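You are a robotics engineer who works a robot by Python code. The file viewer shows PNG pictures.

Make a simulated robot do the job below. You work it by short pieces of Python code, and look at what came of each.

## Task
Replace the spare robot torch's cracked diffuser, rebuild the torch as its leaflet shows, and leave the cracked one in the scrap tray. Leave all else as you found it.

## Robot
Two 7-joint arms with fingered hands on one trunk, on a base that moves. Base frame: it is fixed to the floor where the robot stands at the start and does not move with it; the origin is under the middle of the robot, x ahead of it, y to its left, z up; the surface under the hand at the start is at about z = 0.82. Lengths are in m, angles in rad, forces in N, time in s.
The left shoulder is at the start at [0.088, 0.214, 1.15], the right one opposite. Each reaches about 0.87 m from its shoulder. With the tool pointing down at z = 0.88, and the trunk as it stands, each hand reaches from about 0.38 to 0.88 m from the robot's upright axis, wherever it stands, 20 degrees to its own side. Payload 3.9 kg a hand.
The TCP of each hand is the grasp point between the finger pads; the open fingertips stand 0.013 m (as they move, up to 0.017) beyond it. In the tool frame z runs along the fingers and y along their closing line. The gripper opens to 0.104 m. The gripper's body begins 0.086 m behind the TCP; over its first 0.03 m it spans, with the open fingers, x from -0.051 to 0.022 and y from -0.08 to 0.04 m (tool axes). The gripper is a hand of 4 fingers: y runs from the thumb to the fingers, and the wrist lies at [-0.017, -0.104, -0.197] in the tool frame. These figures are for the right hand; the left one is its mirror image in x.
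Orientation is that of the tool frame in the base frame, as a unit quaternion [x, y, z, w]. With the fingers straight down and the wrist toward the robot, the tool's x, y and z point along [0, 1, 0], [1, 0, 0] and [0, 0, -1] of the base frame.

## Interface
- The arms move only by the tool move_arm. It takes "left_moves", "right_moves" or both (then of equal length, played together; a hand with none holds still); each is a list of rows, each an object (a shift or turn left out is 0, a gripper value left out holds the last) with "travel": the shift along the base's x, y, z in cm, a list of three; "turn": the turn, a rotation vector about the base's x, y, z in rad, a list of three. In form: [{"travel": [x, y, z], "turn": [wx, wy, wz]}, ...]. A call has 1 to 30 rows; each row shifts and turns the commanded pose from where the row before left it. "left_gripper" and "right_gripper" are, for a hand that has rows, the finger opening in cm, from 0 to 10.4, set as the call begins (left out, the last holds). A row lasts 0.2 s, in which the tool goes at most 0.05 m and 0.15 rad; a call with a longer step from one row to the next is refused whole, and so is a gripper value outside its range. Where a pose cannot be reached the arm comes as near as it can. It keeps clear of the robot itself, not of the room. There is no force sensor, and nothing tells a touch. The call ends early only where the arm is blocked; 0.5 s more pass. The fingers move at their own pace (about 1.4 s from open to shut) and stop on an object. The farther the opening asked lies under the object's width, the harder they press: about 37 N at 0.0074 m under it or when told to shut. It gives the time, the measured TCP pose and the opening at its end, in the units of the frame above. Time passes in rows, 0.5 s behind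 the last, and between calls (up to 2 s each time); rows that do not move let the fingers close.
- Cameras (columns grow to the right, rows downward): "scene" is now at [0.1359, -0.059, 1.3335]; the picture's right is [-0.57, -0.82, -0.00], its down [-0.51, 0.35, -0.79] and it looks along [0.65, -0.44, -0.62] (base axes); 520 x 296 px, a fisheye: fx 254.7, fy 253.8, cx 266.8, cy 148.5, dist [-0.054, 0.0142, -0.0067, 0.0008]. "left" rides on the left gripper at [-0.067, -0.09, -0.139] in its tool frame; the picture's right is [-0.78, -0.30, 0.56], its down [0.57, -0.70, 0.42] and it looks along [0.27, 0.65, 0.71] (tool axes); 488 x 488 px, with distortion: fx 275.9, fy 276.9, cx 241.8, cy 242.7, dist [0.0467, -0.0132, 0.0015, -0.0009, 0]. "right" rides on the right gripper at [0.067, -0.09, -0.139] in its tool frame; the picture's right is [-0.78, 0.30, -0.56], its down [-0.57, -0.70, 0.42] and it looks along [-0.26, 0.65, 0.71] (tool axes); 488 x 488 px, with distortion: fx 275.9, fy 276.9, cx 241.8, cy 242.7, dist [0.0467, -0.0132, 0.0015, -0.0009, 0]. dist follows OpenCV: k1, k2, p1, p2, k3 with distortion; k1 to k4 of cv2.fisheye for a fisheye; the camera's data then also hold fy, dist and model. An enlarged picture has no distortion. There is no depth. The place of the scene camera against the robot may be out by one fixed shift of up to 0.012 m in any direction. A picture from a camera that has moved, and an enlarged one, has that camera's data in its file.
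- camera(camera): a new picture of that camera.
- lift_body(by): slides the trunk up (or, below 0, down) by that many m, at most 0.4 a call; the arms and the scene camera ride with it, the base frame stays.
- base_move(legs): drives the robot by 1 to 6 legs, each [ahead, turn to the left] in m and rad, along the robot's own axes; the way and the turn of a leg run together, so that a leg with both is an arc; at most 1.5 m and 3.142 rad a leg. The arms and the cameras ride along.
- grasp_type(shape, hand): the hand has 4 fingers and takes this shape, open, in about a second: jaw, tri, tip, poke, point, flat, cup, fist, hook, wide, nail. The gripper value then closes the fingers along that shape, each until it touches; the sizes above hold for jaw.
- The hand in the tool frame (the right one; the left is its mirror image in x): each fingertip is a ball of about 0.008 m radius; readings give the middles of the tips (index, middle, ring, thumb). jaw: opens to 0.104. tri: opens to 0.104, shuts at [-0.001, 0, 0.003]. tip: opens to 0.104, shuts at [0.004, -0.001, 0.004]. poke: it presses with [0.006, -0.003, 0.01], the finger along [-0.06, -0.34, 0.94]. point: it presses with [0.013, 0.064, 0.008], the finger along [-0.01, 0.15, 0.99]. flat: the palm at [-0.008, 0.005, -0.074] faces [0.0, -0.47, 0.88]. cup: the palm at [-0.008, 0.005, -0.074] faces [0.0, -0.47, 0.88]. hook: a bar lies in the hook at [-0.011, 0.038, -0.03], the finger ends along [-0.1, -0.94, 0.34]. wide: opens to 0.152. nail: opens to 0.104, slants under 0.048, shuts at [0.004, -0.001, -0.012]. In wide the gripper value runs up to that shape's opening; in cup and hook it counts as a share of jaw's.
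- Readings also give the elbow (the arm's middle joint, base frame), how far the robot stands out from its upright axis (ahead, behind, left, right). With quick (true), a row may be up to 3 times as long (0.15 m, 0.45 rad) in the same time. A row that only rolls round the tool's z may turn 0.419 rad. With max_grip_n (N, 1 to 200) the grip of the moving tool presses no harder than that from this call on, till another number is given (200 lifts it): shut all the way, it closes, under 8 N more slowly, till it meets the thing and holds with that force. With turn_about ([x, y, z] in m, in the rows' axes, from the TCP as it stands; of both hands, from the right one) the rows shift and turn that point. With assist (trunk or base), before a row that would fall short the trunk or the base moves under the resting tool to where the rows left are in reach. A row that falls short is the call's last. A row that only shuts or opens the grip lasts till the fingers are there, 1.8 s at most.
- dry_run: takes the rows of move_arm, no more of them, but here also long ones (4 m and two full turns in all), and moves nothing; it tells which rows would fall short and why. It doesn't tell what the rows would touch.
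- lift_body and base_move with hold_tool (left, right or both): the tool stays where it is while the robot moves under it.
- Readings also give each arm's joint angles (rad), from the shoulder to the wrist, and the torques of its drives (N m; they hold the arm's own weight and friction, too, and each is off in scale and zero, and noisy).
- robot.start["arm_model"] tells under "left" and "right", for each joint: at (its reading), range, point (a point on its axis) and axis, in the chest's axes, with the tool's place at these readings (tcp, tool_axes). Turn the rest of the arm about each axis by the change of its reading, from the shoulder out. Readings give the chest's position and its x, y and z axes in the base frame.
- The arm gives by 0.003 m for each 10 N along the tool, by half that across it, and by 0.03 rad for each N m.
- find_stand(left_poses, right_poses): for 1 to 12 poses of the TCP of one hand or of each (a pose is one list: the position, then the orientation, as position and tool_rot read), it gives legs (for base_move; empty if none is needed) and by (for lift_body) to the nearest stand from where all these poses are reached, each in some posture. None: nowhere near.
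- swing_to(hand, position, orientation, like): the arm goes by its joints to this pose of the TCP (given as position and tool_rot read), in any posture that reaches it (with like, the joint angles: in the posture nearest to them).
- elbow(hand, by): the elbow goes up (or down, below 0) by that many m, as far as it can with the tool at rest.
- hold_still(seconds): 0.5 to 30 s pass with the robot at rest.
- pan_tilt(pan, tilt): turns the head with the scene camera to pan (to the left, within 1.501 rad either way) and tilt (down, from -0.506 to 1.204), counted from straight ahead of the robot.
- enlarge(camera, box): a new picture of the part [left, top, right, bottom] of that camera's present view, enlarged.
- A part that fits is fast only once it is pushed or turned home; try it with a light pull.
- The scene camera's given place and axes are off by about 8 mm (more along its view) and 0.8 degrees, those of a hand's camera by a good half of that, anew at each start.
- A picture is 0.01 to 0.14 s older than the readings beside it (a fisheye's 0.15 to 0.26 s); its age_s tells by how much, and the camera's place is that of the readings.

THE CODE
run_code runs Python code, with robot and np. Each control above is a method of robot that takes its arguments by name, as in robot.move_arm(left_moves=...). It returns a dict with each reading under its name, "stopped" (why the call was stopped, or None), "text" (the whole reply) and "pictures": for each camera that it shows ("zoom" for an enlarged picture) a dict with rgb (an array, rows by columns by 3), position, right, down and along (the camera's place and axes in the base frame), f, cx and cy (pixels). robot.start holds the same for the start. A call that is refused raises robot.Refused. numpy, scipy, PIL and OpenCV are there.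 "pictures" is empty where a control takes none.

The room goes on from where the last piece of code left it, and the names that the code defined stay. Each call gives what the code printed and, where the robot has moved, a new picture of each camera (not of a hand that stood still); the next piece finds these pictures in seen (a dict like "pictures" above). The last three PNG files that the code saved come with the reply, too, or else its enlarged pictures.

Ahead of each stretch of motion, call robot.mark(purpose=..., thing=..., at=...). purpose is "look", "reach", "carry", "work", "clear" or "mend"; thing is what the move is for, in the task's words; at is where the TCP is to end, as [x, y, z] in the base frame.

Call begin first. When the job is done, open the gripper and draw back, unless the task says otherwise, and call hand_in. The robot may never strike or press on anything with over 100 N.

Request:
begin()

```text
The code runs in /workdir/runs/start0.
t: 0.0
left_position: [0.5551, -0.0713, 1.2054]
left_tool_rot: [0.707, 0.707, 0.0, 0.0]
left_grip_width: 0.1039
left_shape: jaw
left_fingertips: [[-0.0117, 0.0591, 0.0029], [0.011, 0.0611, 0.0032], [0.0345, 0.0604, 0.001], [-0.0005, -0.0598, 0.0014]]
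left_joint angles: [2.025, 0.674, -1.187, 1.248, -1.698, 1.614, -2.131]
left_joint torques: [16.2, 6.52, 10.56, -3.33, -0.05, -0.49, -0.01]
left_elbow: [0.3328, 0.2513, 1.3023]
right_position: [0.3657, -0.4848, 1.1662]
right_tool_rot: [0.707, 0.707, 0.0, -0.001]
right_grip_width: 0.1034
right_shape: jaw
right_fingertips: [[0.0126, 0.0588, 0.0025], [-0.0113, 0.0598, 0.0034], [-0.0352, 0.0594, -0.0002], [-0.0003, -0.0602, 0.001]]
right_joint angles: [0.019, 1.246, 1.012, 2.121, 1.52, -2.009, 0.3]
right_joint torques: [4.77, 13.89, 5.25, -0.2, -0.49, 0.7, -0.13]
right_elbow: [0.0886, -0.5028, 1.0535]
trunk travel left (down, up): [-0.575, 0.365]
robot x, y, heading: [0.0004, -0.0004, 0.0]
stands out: [0.633, 0.235, 0.321, 0.571]
chest position: [-0.0005, -0.0007, 1.1225]
chest axes: [[1.0, 0.0, -0.0002], [0.0, 1.0, 0.0002], [0.0002, -0.0002, 1.0]]
head pan, tilt: [-0.6, 0.667]
at 0 s; pictures: scene, right, left
```

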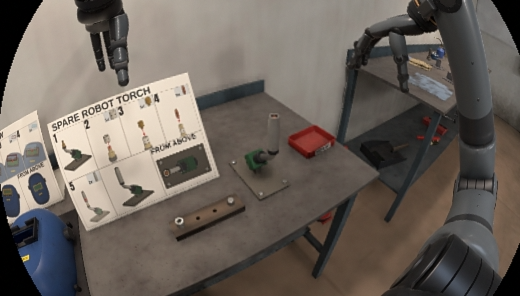

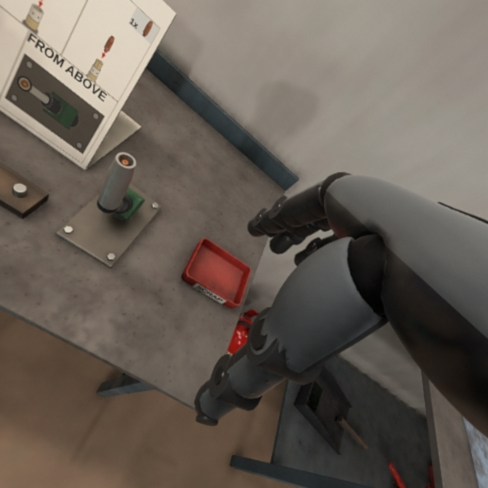

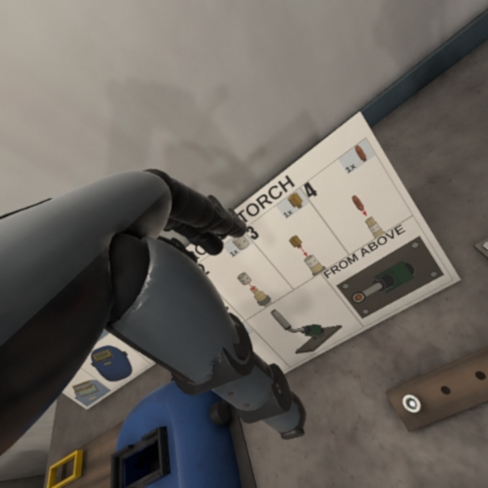

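```python
from PIL import Image
import cv2, json
print(robot.start.keys())
print(json.dumps(robot.start['arm_model'],default=str))
def sv(p,name):
    Image.fromarray(np.asarray(p['rgb']).astype(np.uint8)).save(name)
r=robot.enlarge(camera='scene',box=[40,65,225,235]); print(r['text']); 
a=r['pictures']['zoom']; sv(a,'a.png'); print(a['rgb'].shape, {k:v for k,v in a.items() if k!='rgb'})
r=robot.enlarge(camera='scene',box=[220,100,340,210]); sv(r['pictures']['zoom'],'b.png')
r=robot.enlarge(camera='scene',box=[160,175,260,255]); sv(r['pictures']['zoom'],'c.png')
```

```text
dict_keys(['stopped', 'text', 't', 'left_position', 'left_tool_rot', 'left_grip_width', 'left_shape', 'left_fingertips', 'left_joint angles', 'left_joint torques', 'left_elbow', 'right_position', 'right_tool_rot', 'right_grip_width', 'right_shape', 'right_fingertips', 'right_joint angles', 'right_joint torques', 'right_elbow', 'trunk travel left (down, up)', 'robot x, y, heading', 'stands out', 'chest position', 'chest axes', 'head pan, tilt', 'pictures', 'arm_model'])
{"left": {"at": [2.02441, 0.673, -1.18752, 1.24739, -1.69838, 1.6146, -2.13175], "range": [[-1.15192, 2.96706], [-0.40143, 2.56563], [-2.56563, 2.56563], [0.03491, 2.51327], [-2.86234, 2.86234], [-2.00713, 2.00713], [-3.00197, 3.00197]], "point": [[0.0698, 0.1537, 0.0001], [0.0883, 0.2145, 0.0283], [0.1609, 0.2343, 0.0714], [0.3345, 0.2515, 0.1784], [0.4003, 0.1749, 0.2292], [0.4511, -0.0539, 0.2801], [0.4842, -0.0539, 0.2361]], "axis": [[0.0, -0.9554, -0.2954], [-0.4383, -0.2655, 0.8587], [-0.837, -0.2276, -0.4976], [0.529, -0.1042, -0.8422], [-0.3986, 0.8456, -0.355], [0.6758, 0.5325, 0.5097], [-0.6019, -0.0004, 0.7985]], "slides": [false, false, false, false, false, false, false], "tcp": [0.5555, -0.0707, 0.0835], "tool_axes": [[-0.0007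, 1.0, -0.0001], [1.0, 0.0007, 0.0002], [0.0002, -0.0001, -1.0]]}, "right": {"at": [0.01833, 1.24599, 1.01142, 2.12075, 1.51966, -2.0087, 0.2995], "range": [[-1.15192, 2.96706], [-0.40143, 2.56563], [-2.56563, 2.56563], [0.03491, 2.51327], [-2.86234, 2.86234], [-2.00713, 2.00713], [-3.00197, 3.00197]], "point": [[0.0698, -0.1533, 0.0001], [0.0702, -0.2229, 0.0001], [0.0711, -0.3051, -0.0275], [0.0887, -0.5049, -0.0679], [0.1446, -0.504, 0.0304], [0.2601, -0.5008, 0.2406], [0.2932, -0.5008, 0.1966]], "axis": [[0.0, -0.9553, 0.2957], [-0.9998, -0.0054, -0.0177], [0.0108, -0.9478, -0.3188], [-0.8555, -0.1738, 0.4878], [0.4358, 0.2674, 0.8594], [0.2357, -0.9554, 0.1778], [0.6019, -0.0001, -0.7986]], "slides": [false, false, false, false, false, false, false], "tcp": [0.3646, -0.484, 0.044], "tool_axes": [[-0.0001, 1.0, -0.0002], [1.0, 0.0001, 0.0001], [0.0001, -0.0002, -1.0]]}}
1.59 times; it has an f, cx and cy of its own
(520, 520, 3) {'position': array([ 0.1359, -0.059 ,  1.3335]), 'right': array([-5.652e-01, -8.250e-01, -1.000e-04]), 'down': array([-0.5099,  0.3493, -0.7861]), 'along': array([ 0.6486, -0.4443, -0.6181]), 'f': 404.5, 'cx': 586.8, 'cy': 255.3, 'age_s': 0.204}
at 0 s; pictures: a.png, b.png, c.png
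```

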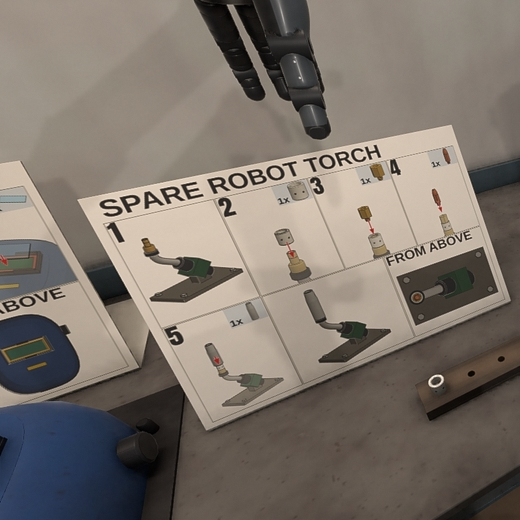

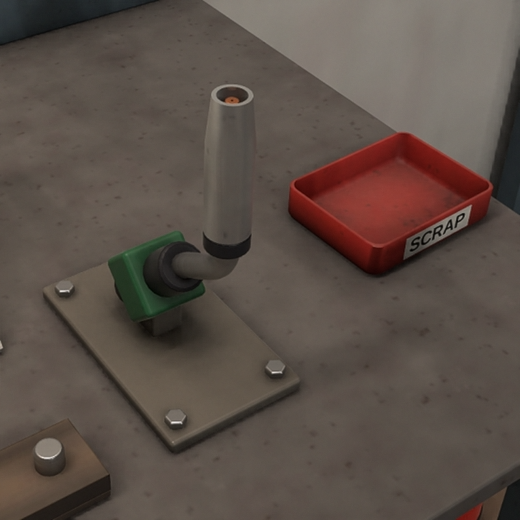

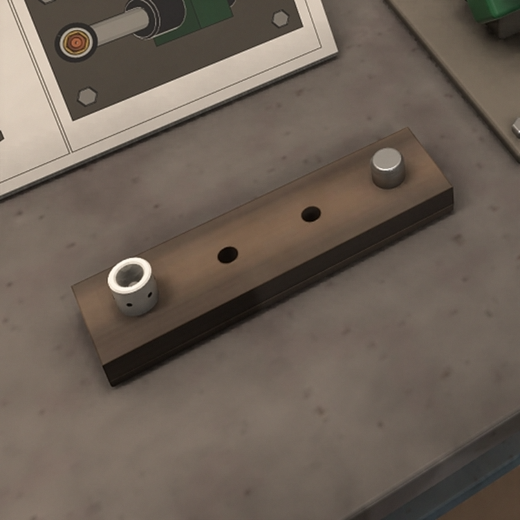

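```python
def zm(cam,box,name=None):
    r=robot.enlarge(camera=cam,box=box); p=r['pictures']['zoom']
    if name: sv(p,name)
    return p
zm('scene',[50,105,130,185],'a.png')
zm('scene',[110,75,200,165],'b.png')
zm('scene',[65,150,165,235],'c.png')
```

```text
at 0 s; pictures: a.png, b.png, c.png
```

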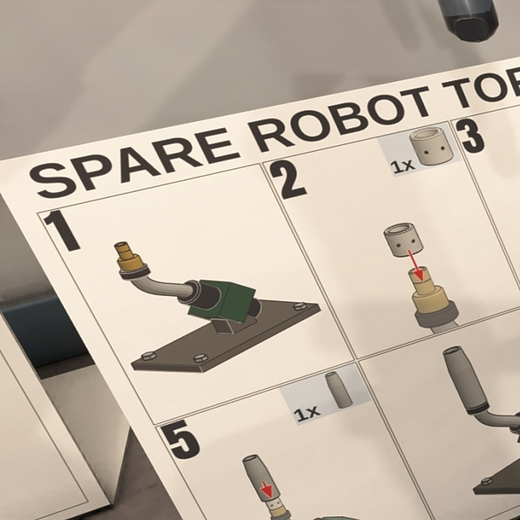

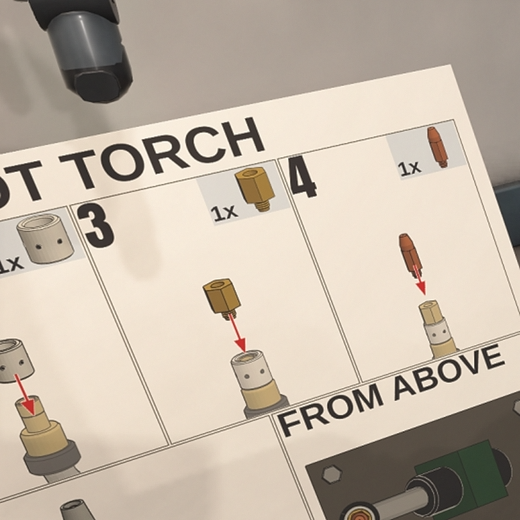

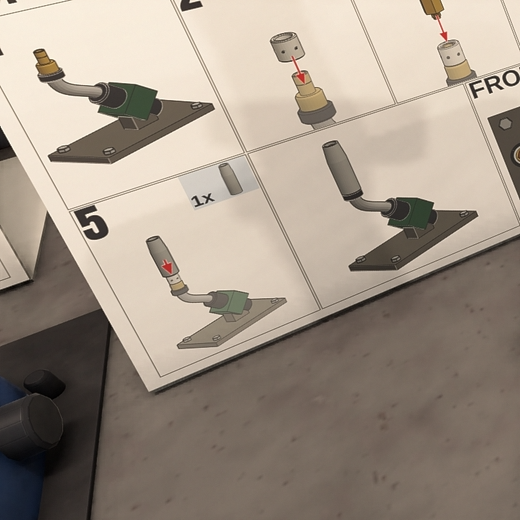

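```python
zm('left',[220,170,340,320],'a.png')
zm('left',[315,130,460,320],'b.png')
zm('right',[50,135,180,275],'c.png')
```

```text
at 0 s; pictures: a.png, b.png, c.png
```

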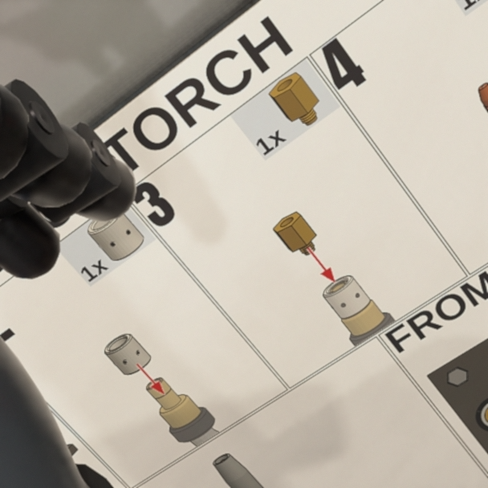

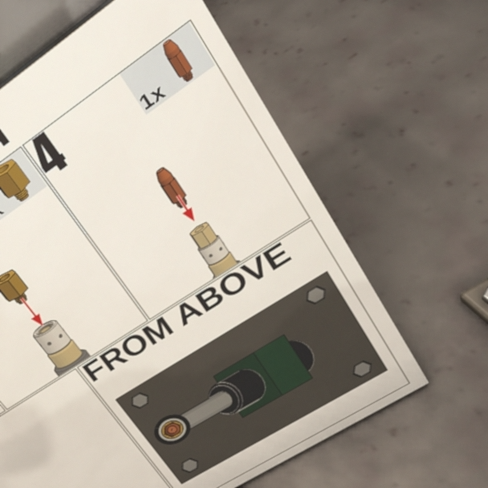

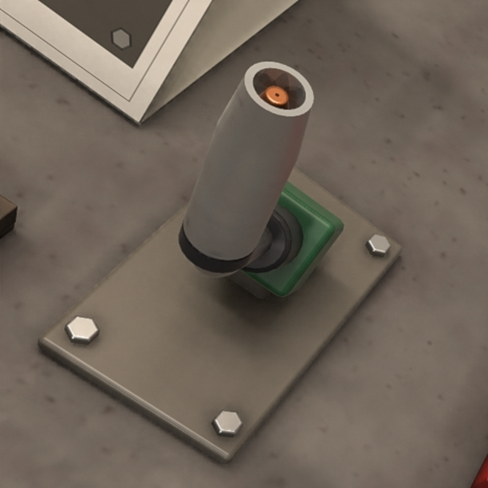

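```python
def mont(ps,name,cols=None):
    ims=[np.asarray(p['rgb'] if isinstance(p,dict) else p).astype(np.uint8) for p in ps]
    h=max(i.shape[0] for i in ims)
    ims=[np.pad(i,((0,h-i.shape[0]),(0,0),(0,0))) for i in ims]
    Image.fromarray(np.hstack(ims)).save(name)
mont([zm('scene',[95,105,130,140]),zm('scene',[104,130,124,165]),zm('scene',[130,118,160,150])],'a.png')
mont([zm('left',[280,180,315,215]),zm('left',[280,228,330,285]),zm('left',[232,265,282,312])],'b.png')
mont([zm('left',[343,140,378,175]),zm('left',[345,188,392,240]),zm('left',[345,275,395,315])],'c.png')
```

```text
at 0 s; pictures: a.png, b.png, c.png
```

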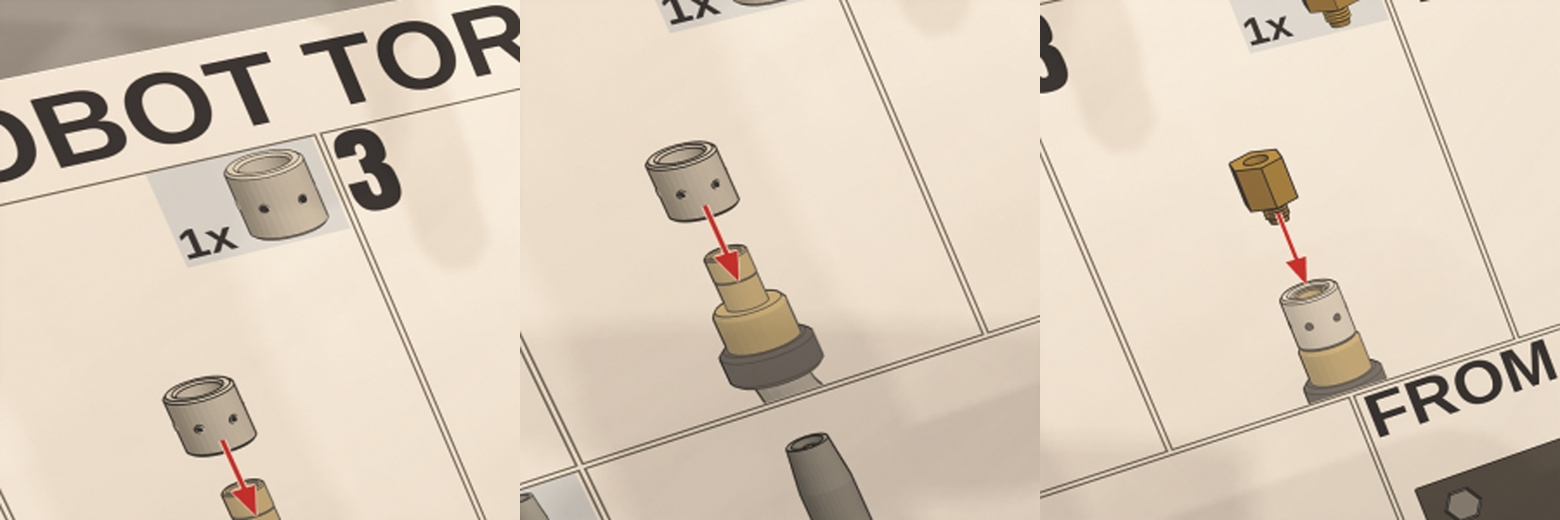

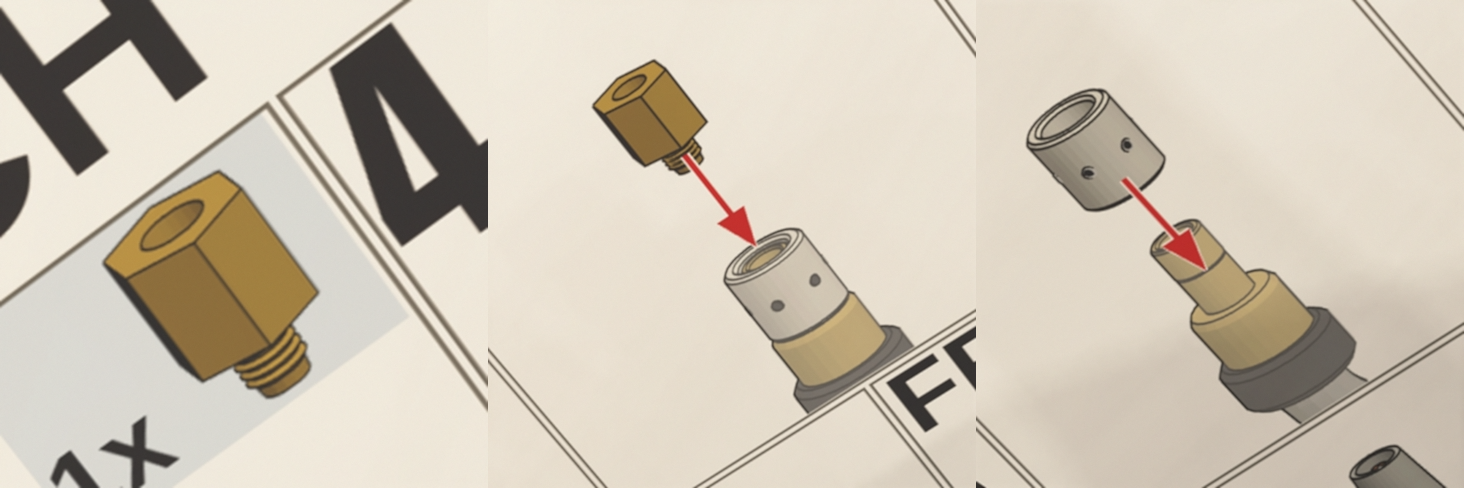

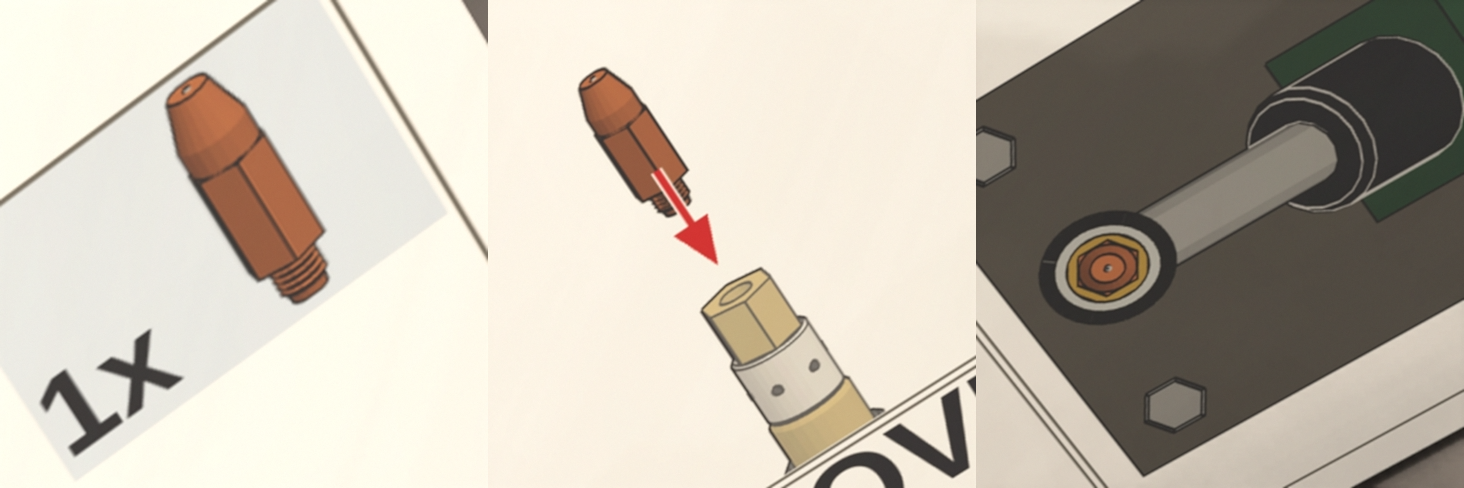

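```python
def ray(p,u,v):
    d=np.array(p['along'])+np.array(p['right'])*(u-p['cx'])/p['f']+np.array(p['down'])*(v-p['cy'])/p['f']
    return np.array(p['position']),d/np.linalg.norm(d)
def onz(p,u,v,z):
    o,d=ray(p,u,v); return o+d*(z-o[2])/d[2]
def tri(*rays):
    A=np.zeros((3,3));b=np.zeros(3)
    for o,d in rays:
        M=np.eye(3)-np.outer(d,d);A+=M;b+=M@o
    x=np.linalg.solve(A,b)
    return x,[float(np.linalg.norm(np.cross(x-o,d))) for o,d in rays]
def proj(p,X):
    v=np.array(X)-np.array(p['position'])
    z=v@np.array(p['along'])
    return np.array([p['cx']+p['f']*(v@np.array(p['right']))/z,p['cy']+p['f']*(v@np.array(p['down']))/z])
np.set_printoptions(precision=4,suppress=True)
S1=zm('scene',[222,108,312,208]);R1=zm('right',[50,135,180,275])
S2=zm('scene',[165,180,255,250]);R2=zm('right',[0,150,70,230]);L2=zm('left',[380,340,488,450])
S3=zm('scene',[280,115,345,170]);R3=zm('right',[170,230,260,320])
mont([S1,R1],'a.png');mont([S2,R2,L2],'b.png');mont([S3,R3],'c.png')
for p in (S1,R1,S2,R2,L2,S3,R3): print(p['rgb'].shape,p['f'],p['cx'],p['cy'])
```

```text
(520, 520, 3) 1283.0 258.5 208.9
(488, 488, 3) 971.2 682.5 375.0
(520, 520, 3) 1264.6 578.8 -109.0
(488, 488, 3) 1721.0 1501.9 566.3
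(488, 488, 3) 1262.5 -611.2 -429.1
(520, 520, 3) 1932.1 -100.7 307.5
(488, 488, 3) 1499.8 388.9 70.0
at 0 s; pictures: a.png, b.png, c.png
```

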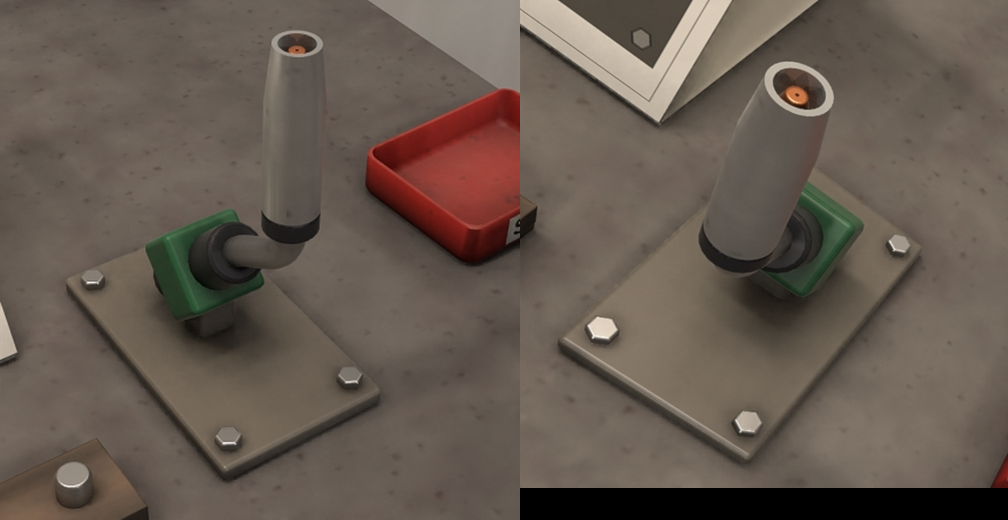

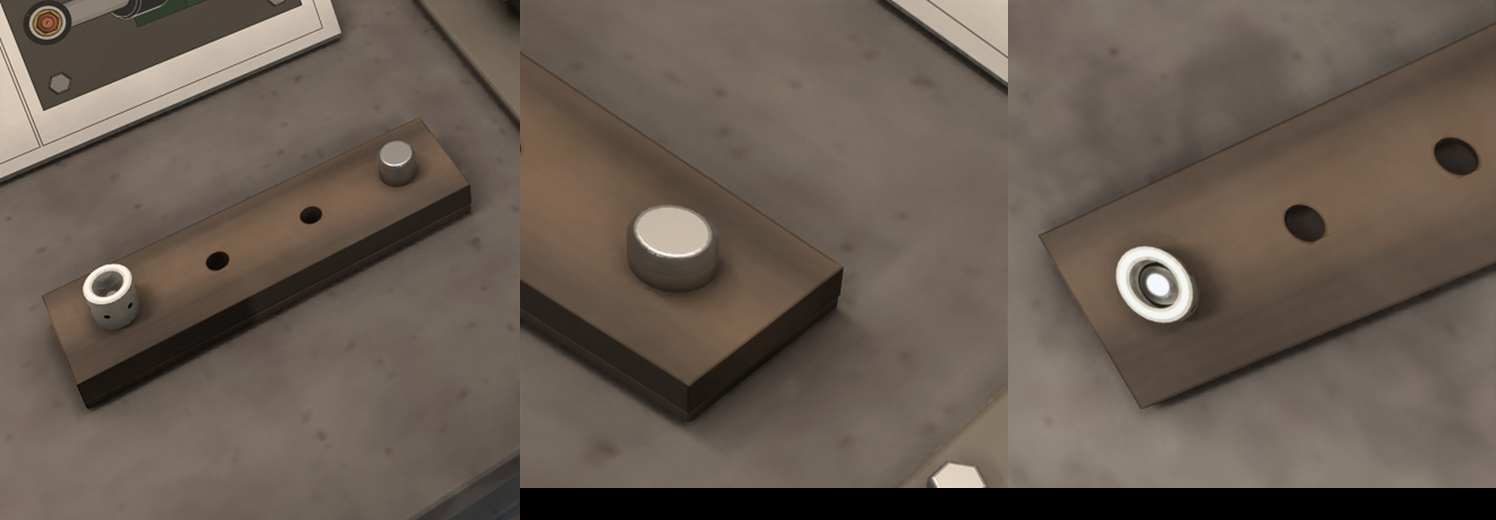

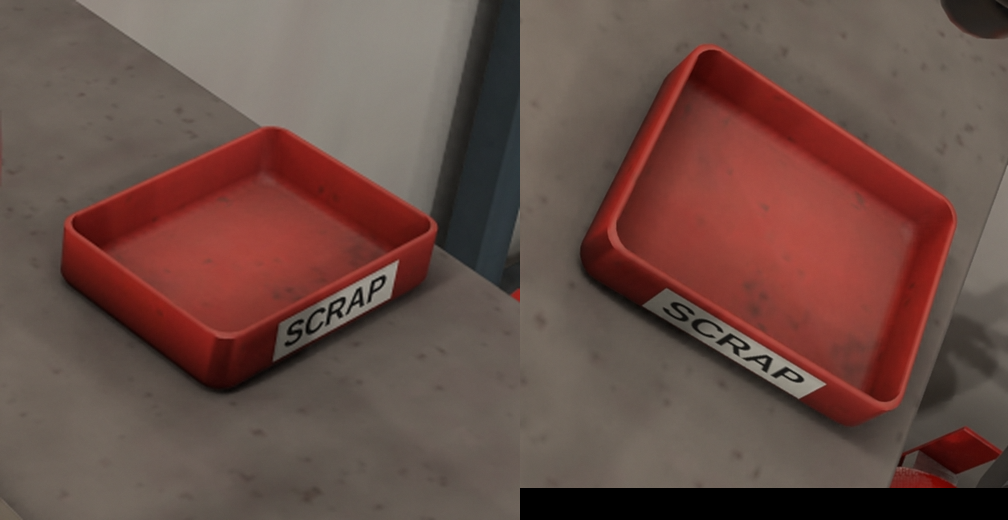

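```python
def T(name,*obs):
    x,e=tri(*[ray(p,u,v) for p,u,v in obs]); print(name,x,np.round(e,4)); return x
T('nozzle top',(S1,297,43),(R1,799-520,89))
T('tip top',(S1,297,50),(R1,797-520,95))
T('bolt a',(S1,229,436),(R1,602-520,329))
T('bolt b',(S1,350,375),(R1,748-520,422))
T('plate corner near left',(S1,227,474),(R1,559-520,343))
T('plate corner near right',(S1,380,394),(R1,747-520,457))
T('peg top',(S2,396,153),(R2,672-520,231))
T('board corner',(S2,470,184),(R2,689-520,386))
T('board corner2',(S2,420,118),(R2,843-520,268))
T('board corner3',(S2,43,296),(L2,1039-1008,236))
T('board corner4',(S2,78,383),(L2,1141-1008,408))
T('diff top',(S2,108,283),(L2,1154-1008,284))
T('hole1',(S2,217,261),(L2,1304-1008,223))
T('hole2',(S2,311,215),(L2,1456-1008,156))
T('tray c1',(S3,222,338),(R3,612-520,245))
T('tray c2',(S3,434,223),(R3,893-520,405))
T('tray c3',(S3,270,128),(R3,953-520,208))
T('tray c4',(S3,68,222),(R3,706-520,46))
for k in ('scene','right','left'):
    print(k,{a:b for a,b in robot.start['pictures'][k].items() if a!='rgb'})
```

```text
nozzle top [ 0.5155 -0.3434  1.0453] [0.006 0.006]
tip top [ 0.5157 -0.3435  1.0419] [0.0058 0.0058]
bolt a [ 0.5126 -0.3034  0.8255] [0.0056 0.0056]
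bolt b [ 0.511  -0.3815  0.827 ] [0.0055 0.0055]
plate corner near left [ 0.4992 -0.2927  0.8163] [0.0051 0.0051]
plate corner near right [ 0.4978 -0.3914  0.8188] [0.0044 0.0044]
peg top [ 0.521  -0.2181  0.8437] [0.0055 0.0055]
board corner [ 0.4948 -0.2439  0.8293] [0.0052 0.0052]
board corner2 [ 0.5467 -0.2444  0.8287] [0.0055 0.0055]
board corner3 [ 0.5193 -0.0603  0.8696] [0.0107 0.0107]
board corner4 [ 0.4724 -0.0601  0.8685] [0.0105 0.0105]
diff top [ 0.4958 -0.084   0.8879] [0.0103 0.0103]
hole1 [ 0.4954 -0.1269  0.87  ] [0.0101 0.0101]
hole2 [ 0.4949 -0.1701  0.8706] [0.0094 0.0094]
tray c1 [ 0.5549 -0.5102  0.8397] [0.0072 0.0072]
tray c2 [ 0.558  -0.6322  0.8467] [0.0059 0.0059]
tray c3 [ 0.6576 -0.6307  0.8412] [0.0066 0.0066]
tray c4 [ 0.6502 -0.5049  0.8429] [0.0064 0.0064]
scene {'position': array([ 0.1359, -0.059 ,  1.3335]), 'right': array([-0.5652, -0.825 , -0.0001]), 'down': array([-0.5099,  0.3493, -0.7861]), 'along': array([ 0.6486, -0.4443, -0.6181]), 'f': 254.7, 'cx': 266.8, 'cy': 148.5, 'fy': 253.8, 'dist': array([-0.054 ,  0.0142, -0.0067,  0.0008]), 'model': 'fisheye', 'age_s': 0.204}
right {'position': array([ 0.2767, -0.4175,  1.3039]), 'right': array([ 0.2963, -0.7758,  0.5571]), 'down': array([-0.7006, -0.573 , -0.4252]), 'along': array([ 0.6491, -0.2644, -0.7133]), 'f': 275.9, 'cx': 241.8, 'cy': 242.7, 'fy': 276.9, 'dist': array([ 0.0467, -0.0132,  0.0015, -0.0009,  0.    ]), 'model': 'radial', 'age_s': 0.103}
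left {'position': array([ 0.4674, -0.1377,  1.3446]), 'right': array([-0.2958, -0.7762, -0.5568]), 'down': array([-0.7014,  0.5722, -0.4251]), 'along': array([ 0.6485,  0.2648, -0.7136]), 'f': 275.9, 'cx': 241.8, 'cy': 242.7, 'fy': 276.9, 'dist': array([ 0.0467, -0.0132,  0.0015, -0.0009,  0.    ]), 'model': 'radial', 'age_s': 0.122}
at 0 s; pictures: none, as the robot has not moved
```

```python
from scipy.spatial.transform import Rotation as Rot
R0=np.array([[0,1,0],[1,0,0],[0,0,-1.]]).T
def Rz(a): return Rot.from_rotvec([0,0,a]).as_matrix()
def row(d=(0,0,0),w=(0,0,0)): return {'travel':[float(x)*100 for x in d],'turn':[float(x) for x in w]}
p0=np.array(robot.start['right_position'])
for z in (1.02,):
  for sgn in (1,-1):
    rows=[row(np.array([0.515,-0.343,1.12])-p0),row((0,0,z-1.12))]+[row(w=(0,0,sgn*0.2))]*26
    r=robot.dry_run(right_moves=rows); print(z,sgn,r['text'][:1500]); print()
print(r.keys())
```

```text
1.02 1 right hand would fall short: row 21, 22, 23, 24, 25, 26, 27, 28 (row 21: joint 6, 7 at its end (1 is at the shoulder); short by 0.001 m and 0.157 rad; another posture of the arm reaches the last pose; with assist the robot looks for a place from which the rows are in reach)
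right fingertips at the last pose, as now bent (base frame): [[0.552, -0.389, 1.017], [0.532, -0.401, 1.016], [0.511, -0.411, 1.02], [0.486, -0.289, 1.019]]

1.02 -1 right hand would fall short: row 16, 17, 18, 19, 20, 21, 22, 23, 24, 25, 26, 27, 28 (row 16: joint 3, 7 at its end (1 is at the shoulder); short by 0.001 m and 0.157 rad; another posture of the arm reaches the last pose; with assist the robot looks for a place from which the rows are in reach)
right fingertips at the last pose, as now bent (base frame): [[0.531, -0.285, 1.017], [0.552, -0.295, 1.016], [0.573, -0.307, 1.02], [0.486, -0.395, 1.019]]

dict_keys(['stopped', 'text', 'right hand would fall short', 'right fingertips at the last pose, as now bent (base frame)', 'pictures'])
at 0 s; pictures: scene
```

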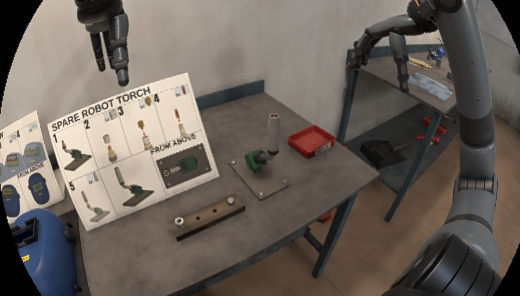

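```python
def rawproj(p,X):
    v=np.array(X,float)-np.array(p['position'])
    c=np.array([v@np.array(p['right']),v@np.array(p['down']),v@np.array(p['along'])])
    x,y=c[0]/c[2],c[1]/c[2]; D=np.array(p['dist'])
    if p.get('model')=='fisheye':
        r=np.hypot(x,y); th=np.arctan(r); td=th*(1+D[0]*th**2+D[1]*th**4+D[2]*th**6+D[3]*th**8); s=td/max(r,1e-9); x*=s;y*=s
    else:
        r2=x*x+y*y; s=1+D[0]*r2+D[1]*r2**2
        x,y=x*s+2*D[2]*x*y+D[3]*(r2+2*x*x), y*s+D[2]*(r2+2*y*y)+2*D[3]*x*y
    return np.array([p['cx']+p['f']*x,p['cy']+p['fy']*y]),c[2]
def cam(c): return robot.camera(camera=c)['pictures'][c]
def look(c,X,half=25,raw=None):
    raw=raw or cam(c)
    uv,z=rawproj(raw,X); H,W=raw['rgb'].shape[:2]
    if z<=0 or not(0<uv[0]<W and 0<uv[1]<H): return None
    u=min(max(uv[0],half),W-half); v=min(max(uv[1],half),H-half)
    p=zm(c,[int(round(u-half)),int(round(v-half)),int(round(u+half)),int(round(v+half))]); p['cam']=c
    return p
LM={'noz':[0.5155,-0.3434,1.0453],'boltA':[0.5126,-0.3034,0.826],'boltB':[0.511,-0.3815,0.827],'peg':[0.521,-0.218,0.8437],
    'h2':[0.521,-0.173,0.829],'h1':[0.521,-0.128,0.829],'dif':[0.521,-0.083,0.85]}
LM['boltC']=onz(S1,93,277,0.826); LM['boltD']=onz(R1,899-520,244,0.826); print(LM)
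DB={}
def snap(key,cams=('scene','right'),names=None,half=25):
    for c in cams:
        raw=cam(c); DB[(key,c,'raw')]=raw
        for n in (names or LM):
            p=look(c,LM[n],half,raw)
            if p is not None: DB[(key,c,n)]=p
snap(0,('scene','right','left'))
def grid(ps,name,cols=4,size=380,labels=None):
    ims=[]
    for i,p in enumerate(ps):
        im=np.asarray(p['rgb'] if isinstance(p,dict) else p).astype(np.uint8)
        if size: im=cv2.resize(im,(size,size),interpolation=cv2.INTER_AREA)
        im=im.copy()
        if labels: cv2.putText(im,str(labels[i]),(4,16),cv2.FONT_HERSHEY_SIMPLEX,0.5,(255,255,0),1)
        ims.append(im)
    while len(ims)%cols: ims.append(np.zeros_like(ims[0]))
    Image.fromarray(np.vstack([np.hstack(ims[i:i+cols]) for i in range(0,len(ims),cols)])).save(name)
ks=[k for k in DB if k[2]!='raw']; print(ks)
grid([DB[k] for k in ks],'a.png',5,300,ks)
```

```text
{'noz': [0.5155, -0.3434, 1.0453], 'boltA': [0.5126, -0.3034, 0.826], 'boltB': [0.511, -0.3815, 0.827], 'peg': [0.521, -0.218, 0.8437], 'h2': [0.521, -0.173, 0.829], 'h1': [0.521, -0.128, 0.829], 'dif': [0.521, -0.083, 0.85], 'boltC': array([ 0.67  , -0.3046,  0.826 ]), 'boltD': array([ 0.6515, -0.3856,  0.826 ])}
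[(0, 'scene', 'noz'), (0, 'scene', 'boltA'), (0, 'scene', 'boltB'), (0, 'scene', 'peg'), (0, 'scene', 'h2'), (0, 'scene', 'h1'), (0, 'scene', 'dif'), (0, 'scene', 'boltC'), (0, 'scene', 'boltD'), (0, 'right', 'noz'), (0, 'right', 'boltA'), (0, 'right', 'boltB'), (0, 'right', 'peg'), (0, 'right', 'boltC'), (0, 'right', 'boltD'), (0, 'left', 'h2'), (0, 'left', 'h1'), (0, 'left', 'dif'), (0, 'left', 'boltC')]
at 0 s; pictures: a.png
```

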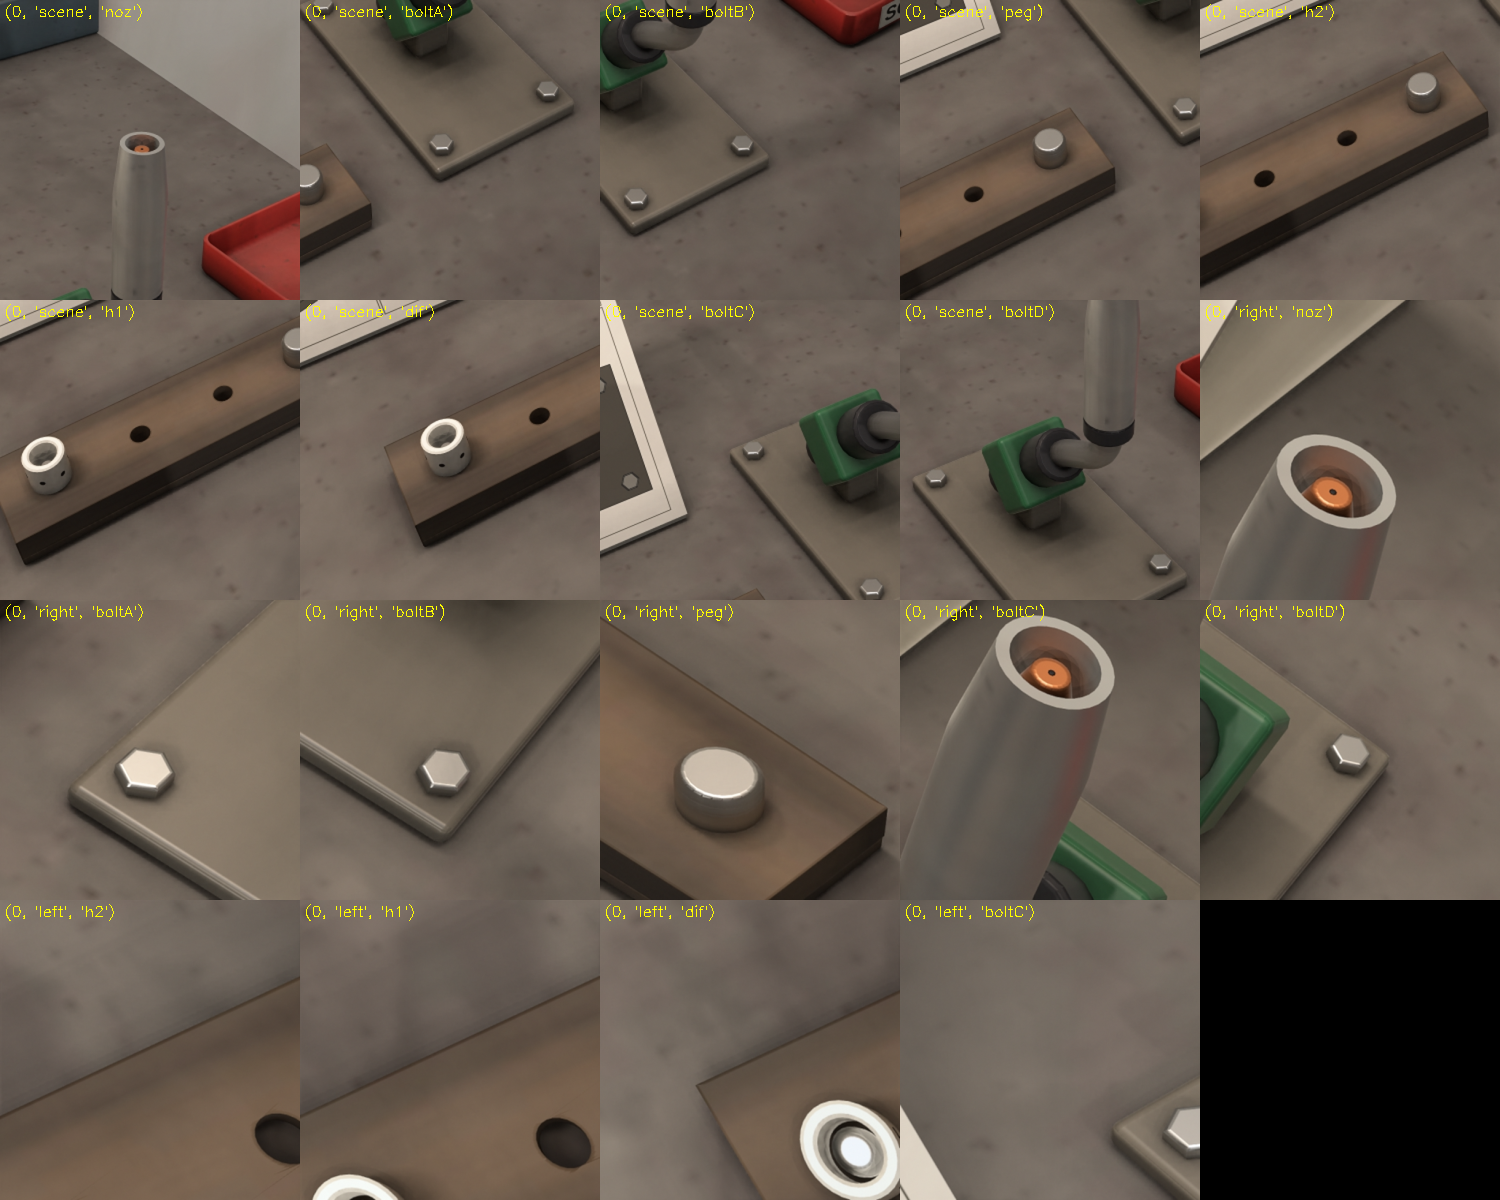

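```python
print(onz(L2,146,284,0.85),onz(L2,296,223,0.83),onz(L2,448,156,0.83),onz(R2,152,231,0.844),onz(R1,82,329,0.828),onz(R1,228,422,0.828))
print(onz(S2,108,283,0.85),onz(S2,217,261,0.83),onz(S2,311,215,0.83),onz(S2,396,153,0.844),onz(S1,229,436,0.828),onz(S1,350,375,0.828))
SL=zm('scene',[150,135,225,195]); RL=zm('right',[0,50,115,175]); LL=zm('left',[335,225,465,335])
mont([SL,RL,LL],'a.png')
LB=zm('left',[450,225,488,265]); 
mont([LB],'b.png')
```

```text
[ 0.4962 -0.0907  0.85  ] [ 0.4958 -0.1367  0.83  ] [ 0.4955 -0.183   0.83  ] [ 0.515  -0.2211  0.844 ] [ 0.5056 -0.3063  0.828 ] [ 0.5047 -0.3836  0.828 ]
[ 0.5292 -0.0752  0.85  ] [ 0.5284 -0.122   0.83  ] [ 0.5277 -0.1697  0.83  ] [ 0.5274 -0.2174  0.844 ] [ 0.5173 -0.3017  0.828 ] [ 0.5167 -0.3805  0.828 ]
at 0 s; pictures: a.png, b.png
```

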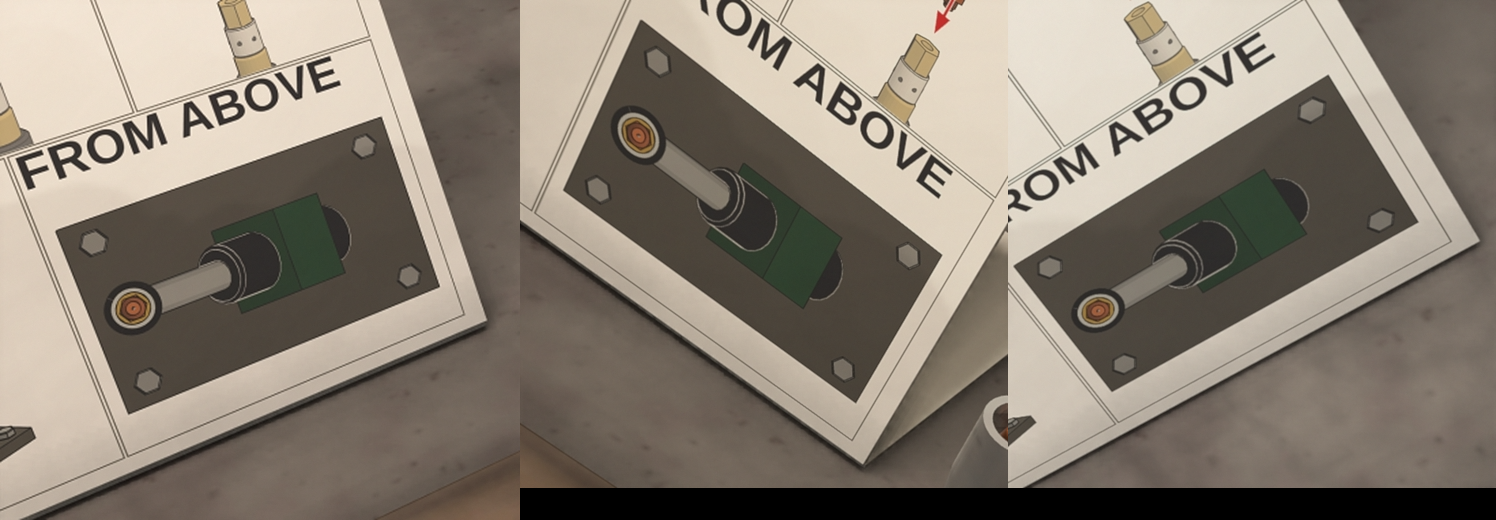

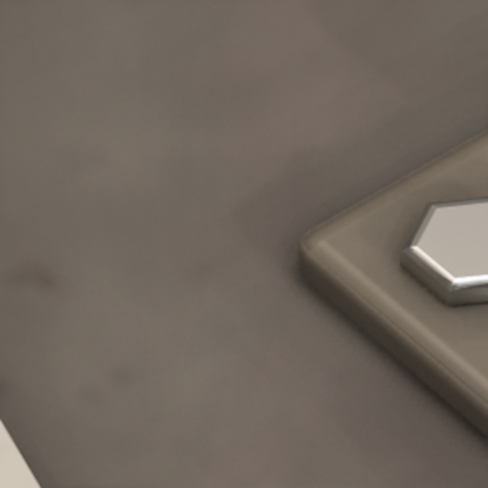

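```python
from scipy.optimize import least_squares
OBS=[]  # (camkey, picture, name, u, v, sigma_px, posekey)
def add(c,p,n,u,v,s=1.5,key=0): OBS.append((c,p,n,float(u),float(v),s,key))
for c,p,off,pts in (('scene',SL,0,[(57,231),(381,117),(439,287),(129,413),(133,308)]),('right',RL,520,[(641,20),(942,255),(852,402),(564,190),(638,135)]),('left',LL,1008,[(1014,266),(1329,75),(1417,222),(1112,391),(1098,311)])):
    for i,(u,v) in enumerate(pts): add(c,p,'lf%d'%i,u-off,v,1.2)
def addg(k,gx,gy,size=300,s=1.5):
    p=DB[k]; sc=p['rgb'].shape[0]/size
    add(k[1],p,k[2],(gx%size+0.5)*sc-0.5,(gy%size+0.5)*sc-0.5,s*sc,k[0])
addg((0,'scene','noz'),142,143,s=1);addg((0,'scene','boltA'),441,143,s=1);addg((0,'scene','boltB'),742,143,s=1);addg((0,'scene','peg'),1049,140,s=1)
addg((0,'scene','h2'),1347,138,s=1);addg((0,'scene','h1'),140,434,s=1);addg((0,'scene','dif'),442,436,s=1);addg((0,'scene','boltC'),753,449,s=1)
addg((0,'right','noz'),1336,481);addg((0,'right','boltA'),144,771);addg((0,'right','boltB'),444,770);addg((0,'right','peg'),719,772);addg((0,'right','boltD'),1349,751)
add('left',L2,'dif',146,284);add('left',L2,'h1',296,223);add('left',L2,'h2',448,156);add('left',LB,'boltC',473,239,5)
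add('scene',S2,'bc1',470,184);add('right',R2,'bc1',169,386);add('scene',S2,'bc2',420,118);add('right',R2,'bc2',323,268)
add('scene',S2,'bc3',43,296);add('left',L2,'bc3',31,236);add('scene',S2,'bc4',78,383);add('left',L2,'bc4',133,408)
CAL={c:np.zeros(6) for c in ('scene','right','left')}
def corr(p,c,cal=None):
    x=(cal or CAL)[c]
    R=np.array([p['right'],p['down'],p['along']]).T
    R2=R@Rot.from_rotvec(x[3:]).as_matrix()
    q=dict(p); q['position']=np.array(p['position'])+R@x[:3]; q['right'],q['down'],q['along']=R2.T
    return q
PT={}
EXTRA=[]
def ba(verbose=True,tolpose=(0.0003,0.001)):
    names=sorted({o[2] for o in OBS if not o[2].startswith('@')})
    keys=sorted({(o[0],o[6]) for o in OBS if o[0]!='scene'},key=str)
    for n in names:
        if n not in PT:
            rs=[ray(corr(o[1],o[0]),o[3],o[4]) for o in OBS if o[2]==n]
            PT[n]=tri(*rs)[0] if len(rs)>1 else np.array(LM[n],float)
    x0=np.concatenate([CAL['scene'],CAL['right'],CAL['left']]+[PT[n] for n in names]+[np.zeros(6*len(keys))])
    def un(x):
        return {'scene':x[:6],'right':x[6:12],'left':x[12:18]},{n:x[18+3*i:21+3*i] for i,n in enumerate(names)},{k:x[18+3*len(names)+6*i:24+3*len(names)+6*i] for i,k in enumerate(keys)}
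    def f(x):
        cal,P,K=un(x); r=[]
        for c,p,n,u,v,s,key in OBS:
            cc=cal[c]+(K[(c,key)] if c!='scene' else 0)
            X=P[n] if n in P else FIX[n]
            r+=list((proj(corr(p,c,{c:cc}),X)-[u,v])/s)
        r+=list(cal['scene'][:3]/0.010)+list(cal['scene'][3:]/0.012)
        for c in ('right','left'): r+=list(cal[c][:3]/0.004)+list(cal[c][3:]/0.008)
        for k in keys: r+=list(K[k][:3]/tolpose[0])+list(K[k][3:]/tolpose[1])
        for n in names: r+=list((P[n]-PT[n])/0.3)
        for e in EXTRA: r+=list(e(P,cal))
        return np.array(r)
    s=least_squares(f,x0,x_scale=0.001,loss='soft_l1',f_scale=2.5)
    cal,P,K=un(s.x); CAL.update(cal); PT.update(P)
    cov=np.linalg.inv(s.jac.T@s.jac); sd=np.sqrt(np.diag(cov))
    if verbose:
        print('cost',s.cost,len(s.fun))
        for i,c in enumerate(('scene','right','left')): print(c,cal[c],sd[6*i:6*i+6])
        for i,n in enumerate(names): print(n,P[n],sd[18+3*i:21+3*i])
        r=s.fun[:2*len(OBS)].reshape(-1,2)
        for o,e in zip(OBS,r):
            if np.abs(e).max()>2.2: print('res',o[0],o[2],o[6],np.round(e*o[5],1))
    return K
FIX={}
def flat(P,cal):
    r=[]
    for grp in (['boltA','boltB','boltC','boltD'],['h1','h2','bc1','bc2','bc3','bc4']):
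        z=np.array([P[n][2] for n in grp]); r+=list((z-z.mean())/0.0003)
    return r
EXTRA.append(flat)
K=ba()
```

```text
cost 6.131224098997888 174
scene [ 0.0103  0.003   0.013  -0.0022  0.0085 -0.0061] [0.0042 0.0048 0.005  0.006  0.0062 0.005 ]
right [-0.0014  0.0006 -0.0046  0.0025 -0.0041 -0.0063] [0.0034 0.0036 0.0034 0.0053 0.006  0.0054]
left [-0.0008 -0.0022  0.0027  0.0054 -0.003   0.0022] [0.0036 0.0034 0.0035 0.0066 0.0066 0.0051]
bc1 [ 0.4754 -0.2495  0.8487] [0.0045 0.0036 0.0091]
bc2 [ 0.5244 -0.2499  0.8487] [0.0051 0.0036 0.0091]
bc3 [ 0.5262 -0.0673  0.8488] [0.0053 0.0051 0.0091]
bc4 [ 0.4774 -0.0669  0.8488] [0.0047 0.005  0.0091]
boltA [ 0.4935 -0.3058  0.843 ] [0.0048 0.0037 0.0092]
boltB [ 0.4931 -0.3811  0.8431] [0.0048 0.0042 0.0093]
boltC [ 0.6345 -0.3076  0.8431] [0.0068 0.0039 0.0093]
boltD [ 0.6342 -0.382   0.8431] [0.007  0.0044 0.0093]
dif [ 0.5015 -0.0914  0.8679] [0.0049 0.0047 0.0088]
h1 [ 0.5011 -0.1357  0.8488] [0.0049 0.0043 0.0091]
h2 [ 0.5006 -0.1803  0.8488] [0.0049 0.0039 0.0091]
lf0 [ 0.6644 -0.099   0.9248] [0.0071 0.0048 0.0082]
lf1 [ 0.6634 -0.2342  0.9245] [0.0069 0.0037 0.008 ]
lf2 [ 0.6234 -0.2331  0.8557] [0.0065 0.0038 0.0092]
lf3 [ 0.6252 -0.0985  0.8557] [0.0067 0.0048 0.0094]
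lf4 [ 0.6446 -0.1144  0.8902] [0.0068 0.0046 0.0087]
noz [ 0.4982 -0.3438  1.0525] [0.0045 0.0034 0.0056]
peg [ 0.5003 -0.2248  0.8621] [0.0048 0.0036 0.0089]
at 0 s; pictures: none, as the robot has not moved
```

```python
CMD={'p':np.array(robot.start['right_position'],float),'R':Rot.from_quat(robot.start['right_tool_rot']).as_matrix()}
LOG=[]
def Ry(psi): return Rz(psi)@R0
def yaw_of(R):
    y=R[:,1]; return np.arctan2(y[1],y[0])
def meas(r): return np.array(r['right_position']),Rot.from_quat(r['right_tool_rot']).as_matrix()
def show(r):
    global LAST
    LAST=r; p,R=meas(r); LOG.append((r['t'],CMD['p'].copy(),CMD['R'].copy(),p,R,r['right_grip_width'],np.array(r['right_fingertips']),np.array(r['right_joint torques']),np.array(r['right_joint angles'])))
    e=Rot.from_matrix(R@CMD['R'].T).as_rotvec()
    print('t',r['t'],'stopped',r['stopped'],'| pos',p,'err mm',np.round((p-CMD['p'])*1000,1),'yaw %.3f'%yaw_of(R),'rot err',np.round(e,3),'grip',r['right_grip_width'])
    print('  tips',r['right_fingertips'],'\n  q',r['right_joint angles'],'tau',r['right_joint torques'],'elbow',r['right_elbow'],'chest z',r['chest position'][2])
def play(rows,grip=None,**kw):
    a=dict(right_moves=rows,**kw)
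    if grip is not None: a['right_gripper']=grip*100
    r=robot.move_arm(**a)
    for x in rows:
        CMD['p']=CMD['p']+np.array(x['travel'])/100; CMD['R']=Rot.from_rotvec(x['turn']).as_matrix()@CMD['R']
    show(r)
    if r['stopped'] or 'short' in r['text']: print(r['text'])
    return r
def seg(p0,Ra,p1,Rb,v=0.04,w=0.13,n=None,ease=True):
    d=np.array(p1)-p0; rv=Rot.from_matrix(Rb@Ra.T).as_rotvec()
    k=1.35 if ease else 1
    n=n or max(1,int(np.ceil(k*max(np.linalg.norm(d)/v,np.linalg.norm(rv)/w))))
    t=np.linspace(0,1,n+1); s=(0.3*t+0.7*(3*t**2-2*t**3)) if ease else t
    return [row(d*a,rv*a) for a in np.diff(s)]
def go(p,psi=None,grip=None,v=0.04,w=0.13,n=None,R=None,**kw):
    Rb=R if R is not None else (Ry(psi) if psi is not None else CMD['R'])
    return play(seg(CMD['p'],CMD['R'],p,Rb,v,w,n),grip,**kw)
tgt=[0.498,-0.344,1.11]
robot.mark(purpose='reach',thing='torch nozzle',at=tgt)
r=robot.grasp_type(shape='tri',hand='right'); show(r)
r=go(tgt,0.9,grip=0.062)
```

```text
t 0.9 stopped None | pos [ 0.3657 -0.4848  1.1662] err mm [0. 0. 0.] yaw 0.000 rot err [0. 0. 0.] grip 0.1038
  tips [[0.0126, 0.0588, 0.0025], [-0.0113, 0.0598, 0.0034], [-0.0305, -0.0068, -0.051], [-0.0003, -0.0602, 0.001]] 
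  q [0.017, 1.246, 1.012, 2.121, 1.52, -2.009, 0.3] tau [5.29, 14.11, 5.12, -0.12, -0.54, 0.72, -0.05] elbow [0.0886, -0.5028, 1.0535] chest z 1.1225
t 3.5 stopped None | pos [ 0.495  -0.3422  1.1104] err mm [-3.   1.8  0.4] yaw 0.903 rot err [ 0.001 -0.004  0.003] grip 0.0612
  tips [[0.01, 0.0379, 0.004], [-0.011, 0.0375, 0.0039], [-0.0298, -0.0066, -0.0542], [-0.0001, -0.0396, 0.0026]] 
  q [0.398, 1.637, 0.136, 1.899, 2.077, -1.421, -0.365] tau [10.36, 11.32, 8.2, -2.46, -0.45, 0.68, 0.02] elbow [0.1291, -0.5053, 1.1621] chest z 1.1221
at 3 s; pictures: scene, right
```

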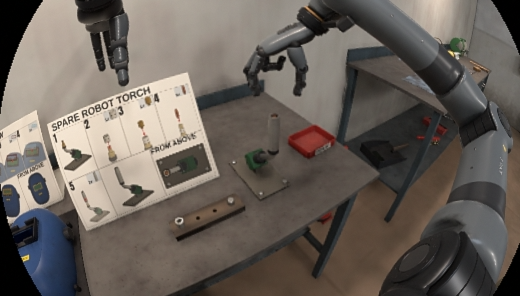

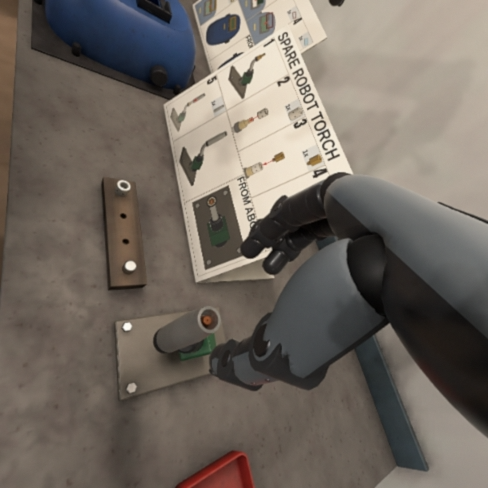

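```python
def look(c,X,half=25,raw=None):
    raw=raw or cam(c)
    uv,z=rawproj(corr(raw,c),X); H,W=raw['rgb'].shape[:2]
    if z<=0 or not(0<uv[0]<W and 0<uv[1]<H): return None
    u=min(max(uv[0],half),W-half); v=min(max(uv[1],half),H-half)
    p=zm(c,[int(round(u-half)),int(round(v-half)),int(round(u+half)),int(round(v+half))]); p['cam']=c
    return p
def snap(key,cams=('right',),names=None,half=25):
    ks=[]
    for c in cams:
        raw=cam(c); DB[(key,c,'raw')]=raw
        for n in (names or PT):
            p=look(c,PT[n],half,raw)
            if p is not None: DB[(key,c,n)]=p; ks.append((key,c,n))
    return ks
ks=snap(1,names=['noz','boltA','boltB','peg','h2','h1','dif','lf0','lf1','lf2','lf3','lf4','bc1','bc2','bc3','bc4'],half=20)
grid([DB[k] for k in ks],'a.png',4,300,ks)
print(cam('scene')['position'],cam('scene')['along'])
```

```text
[ 0.1358 -0.059   1.3331] [ 0.6486 -0.4443 -0.6181]
at 3 s; pictures: a.png
```

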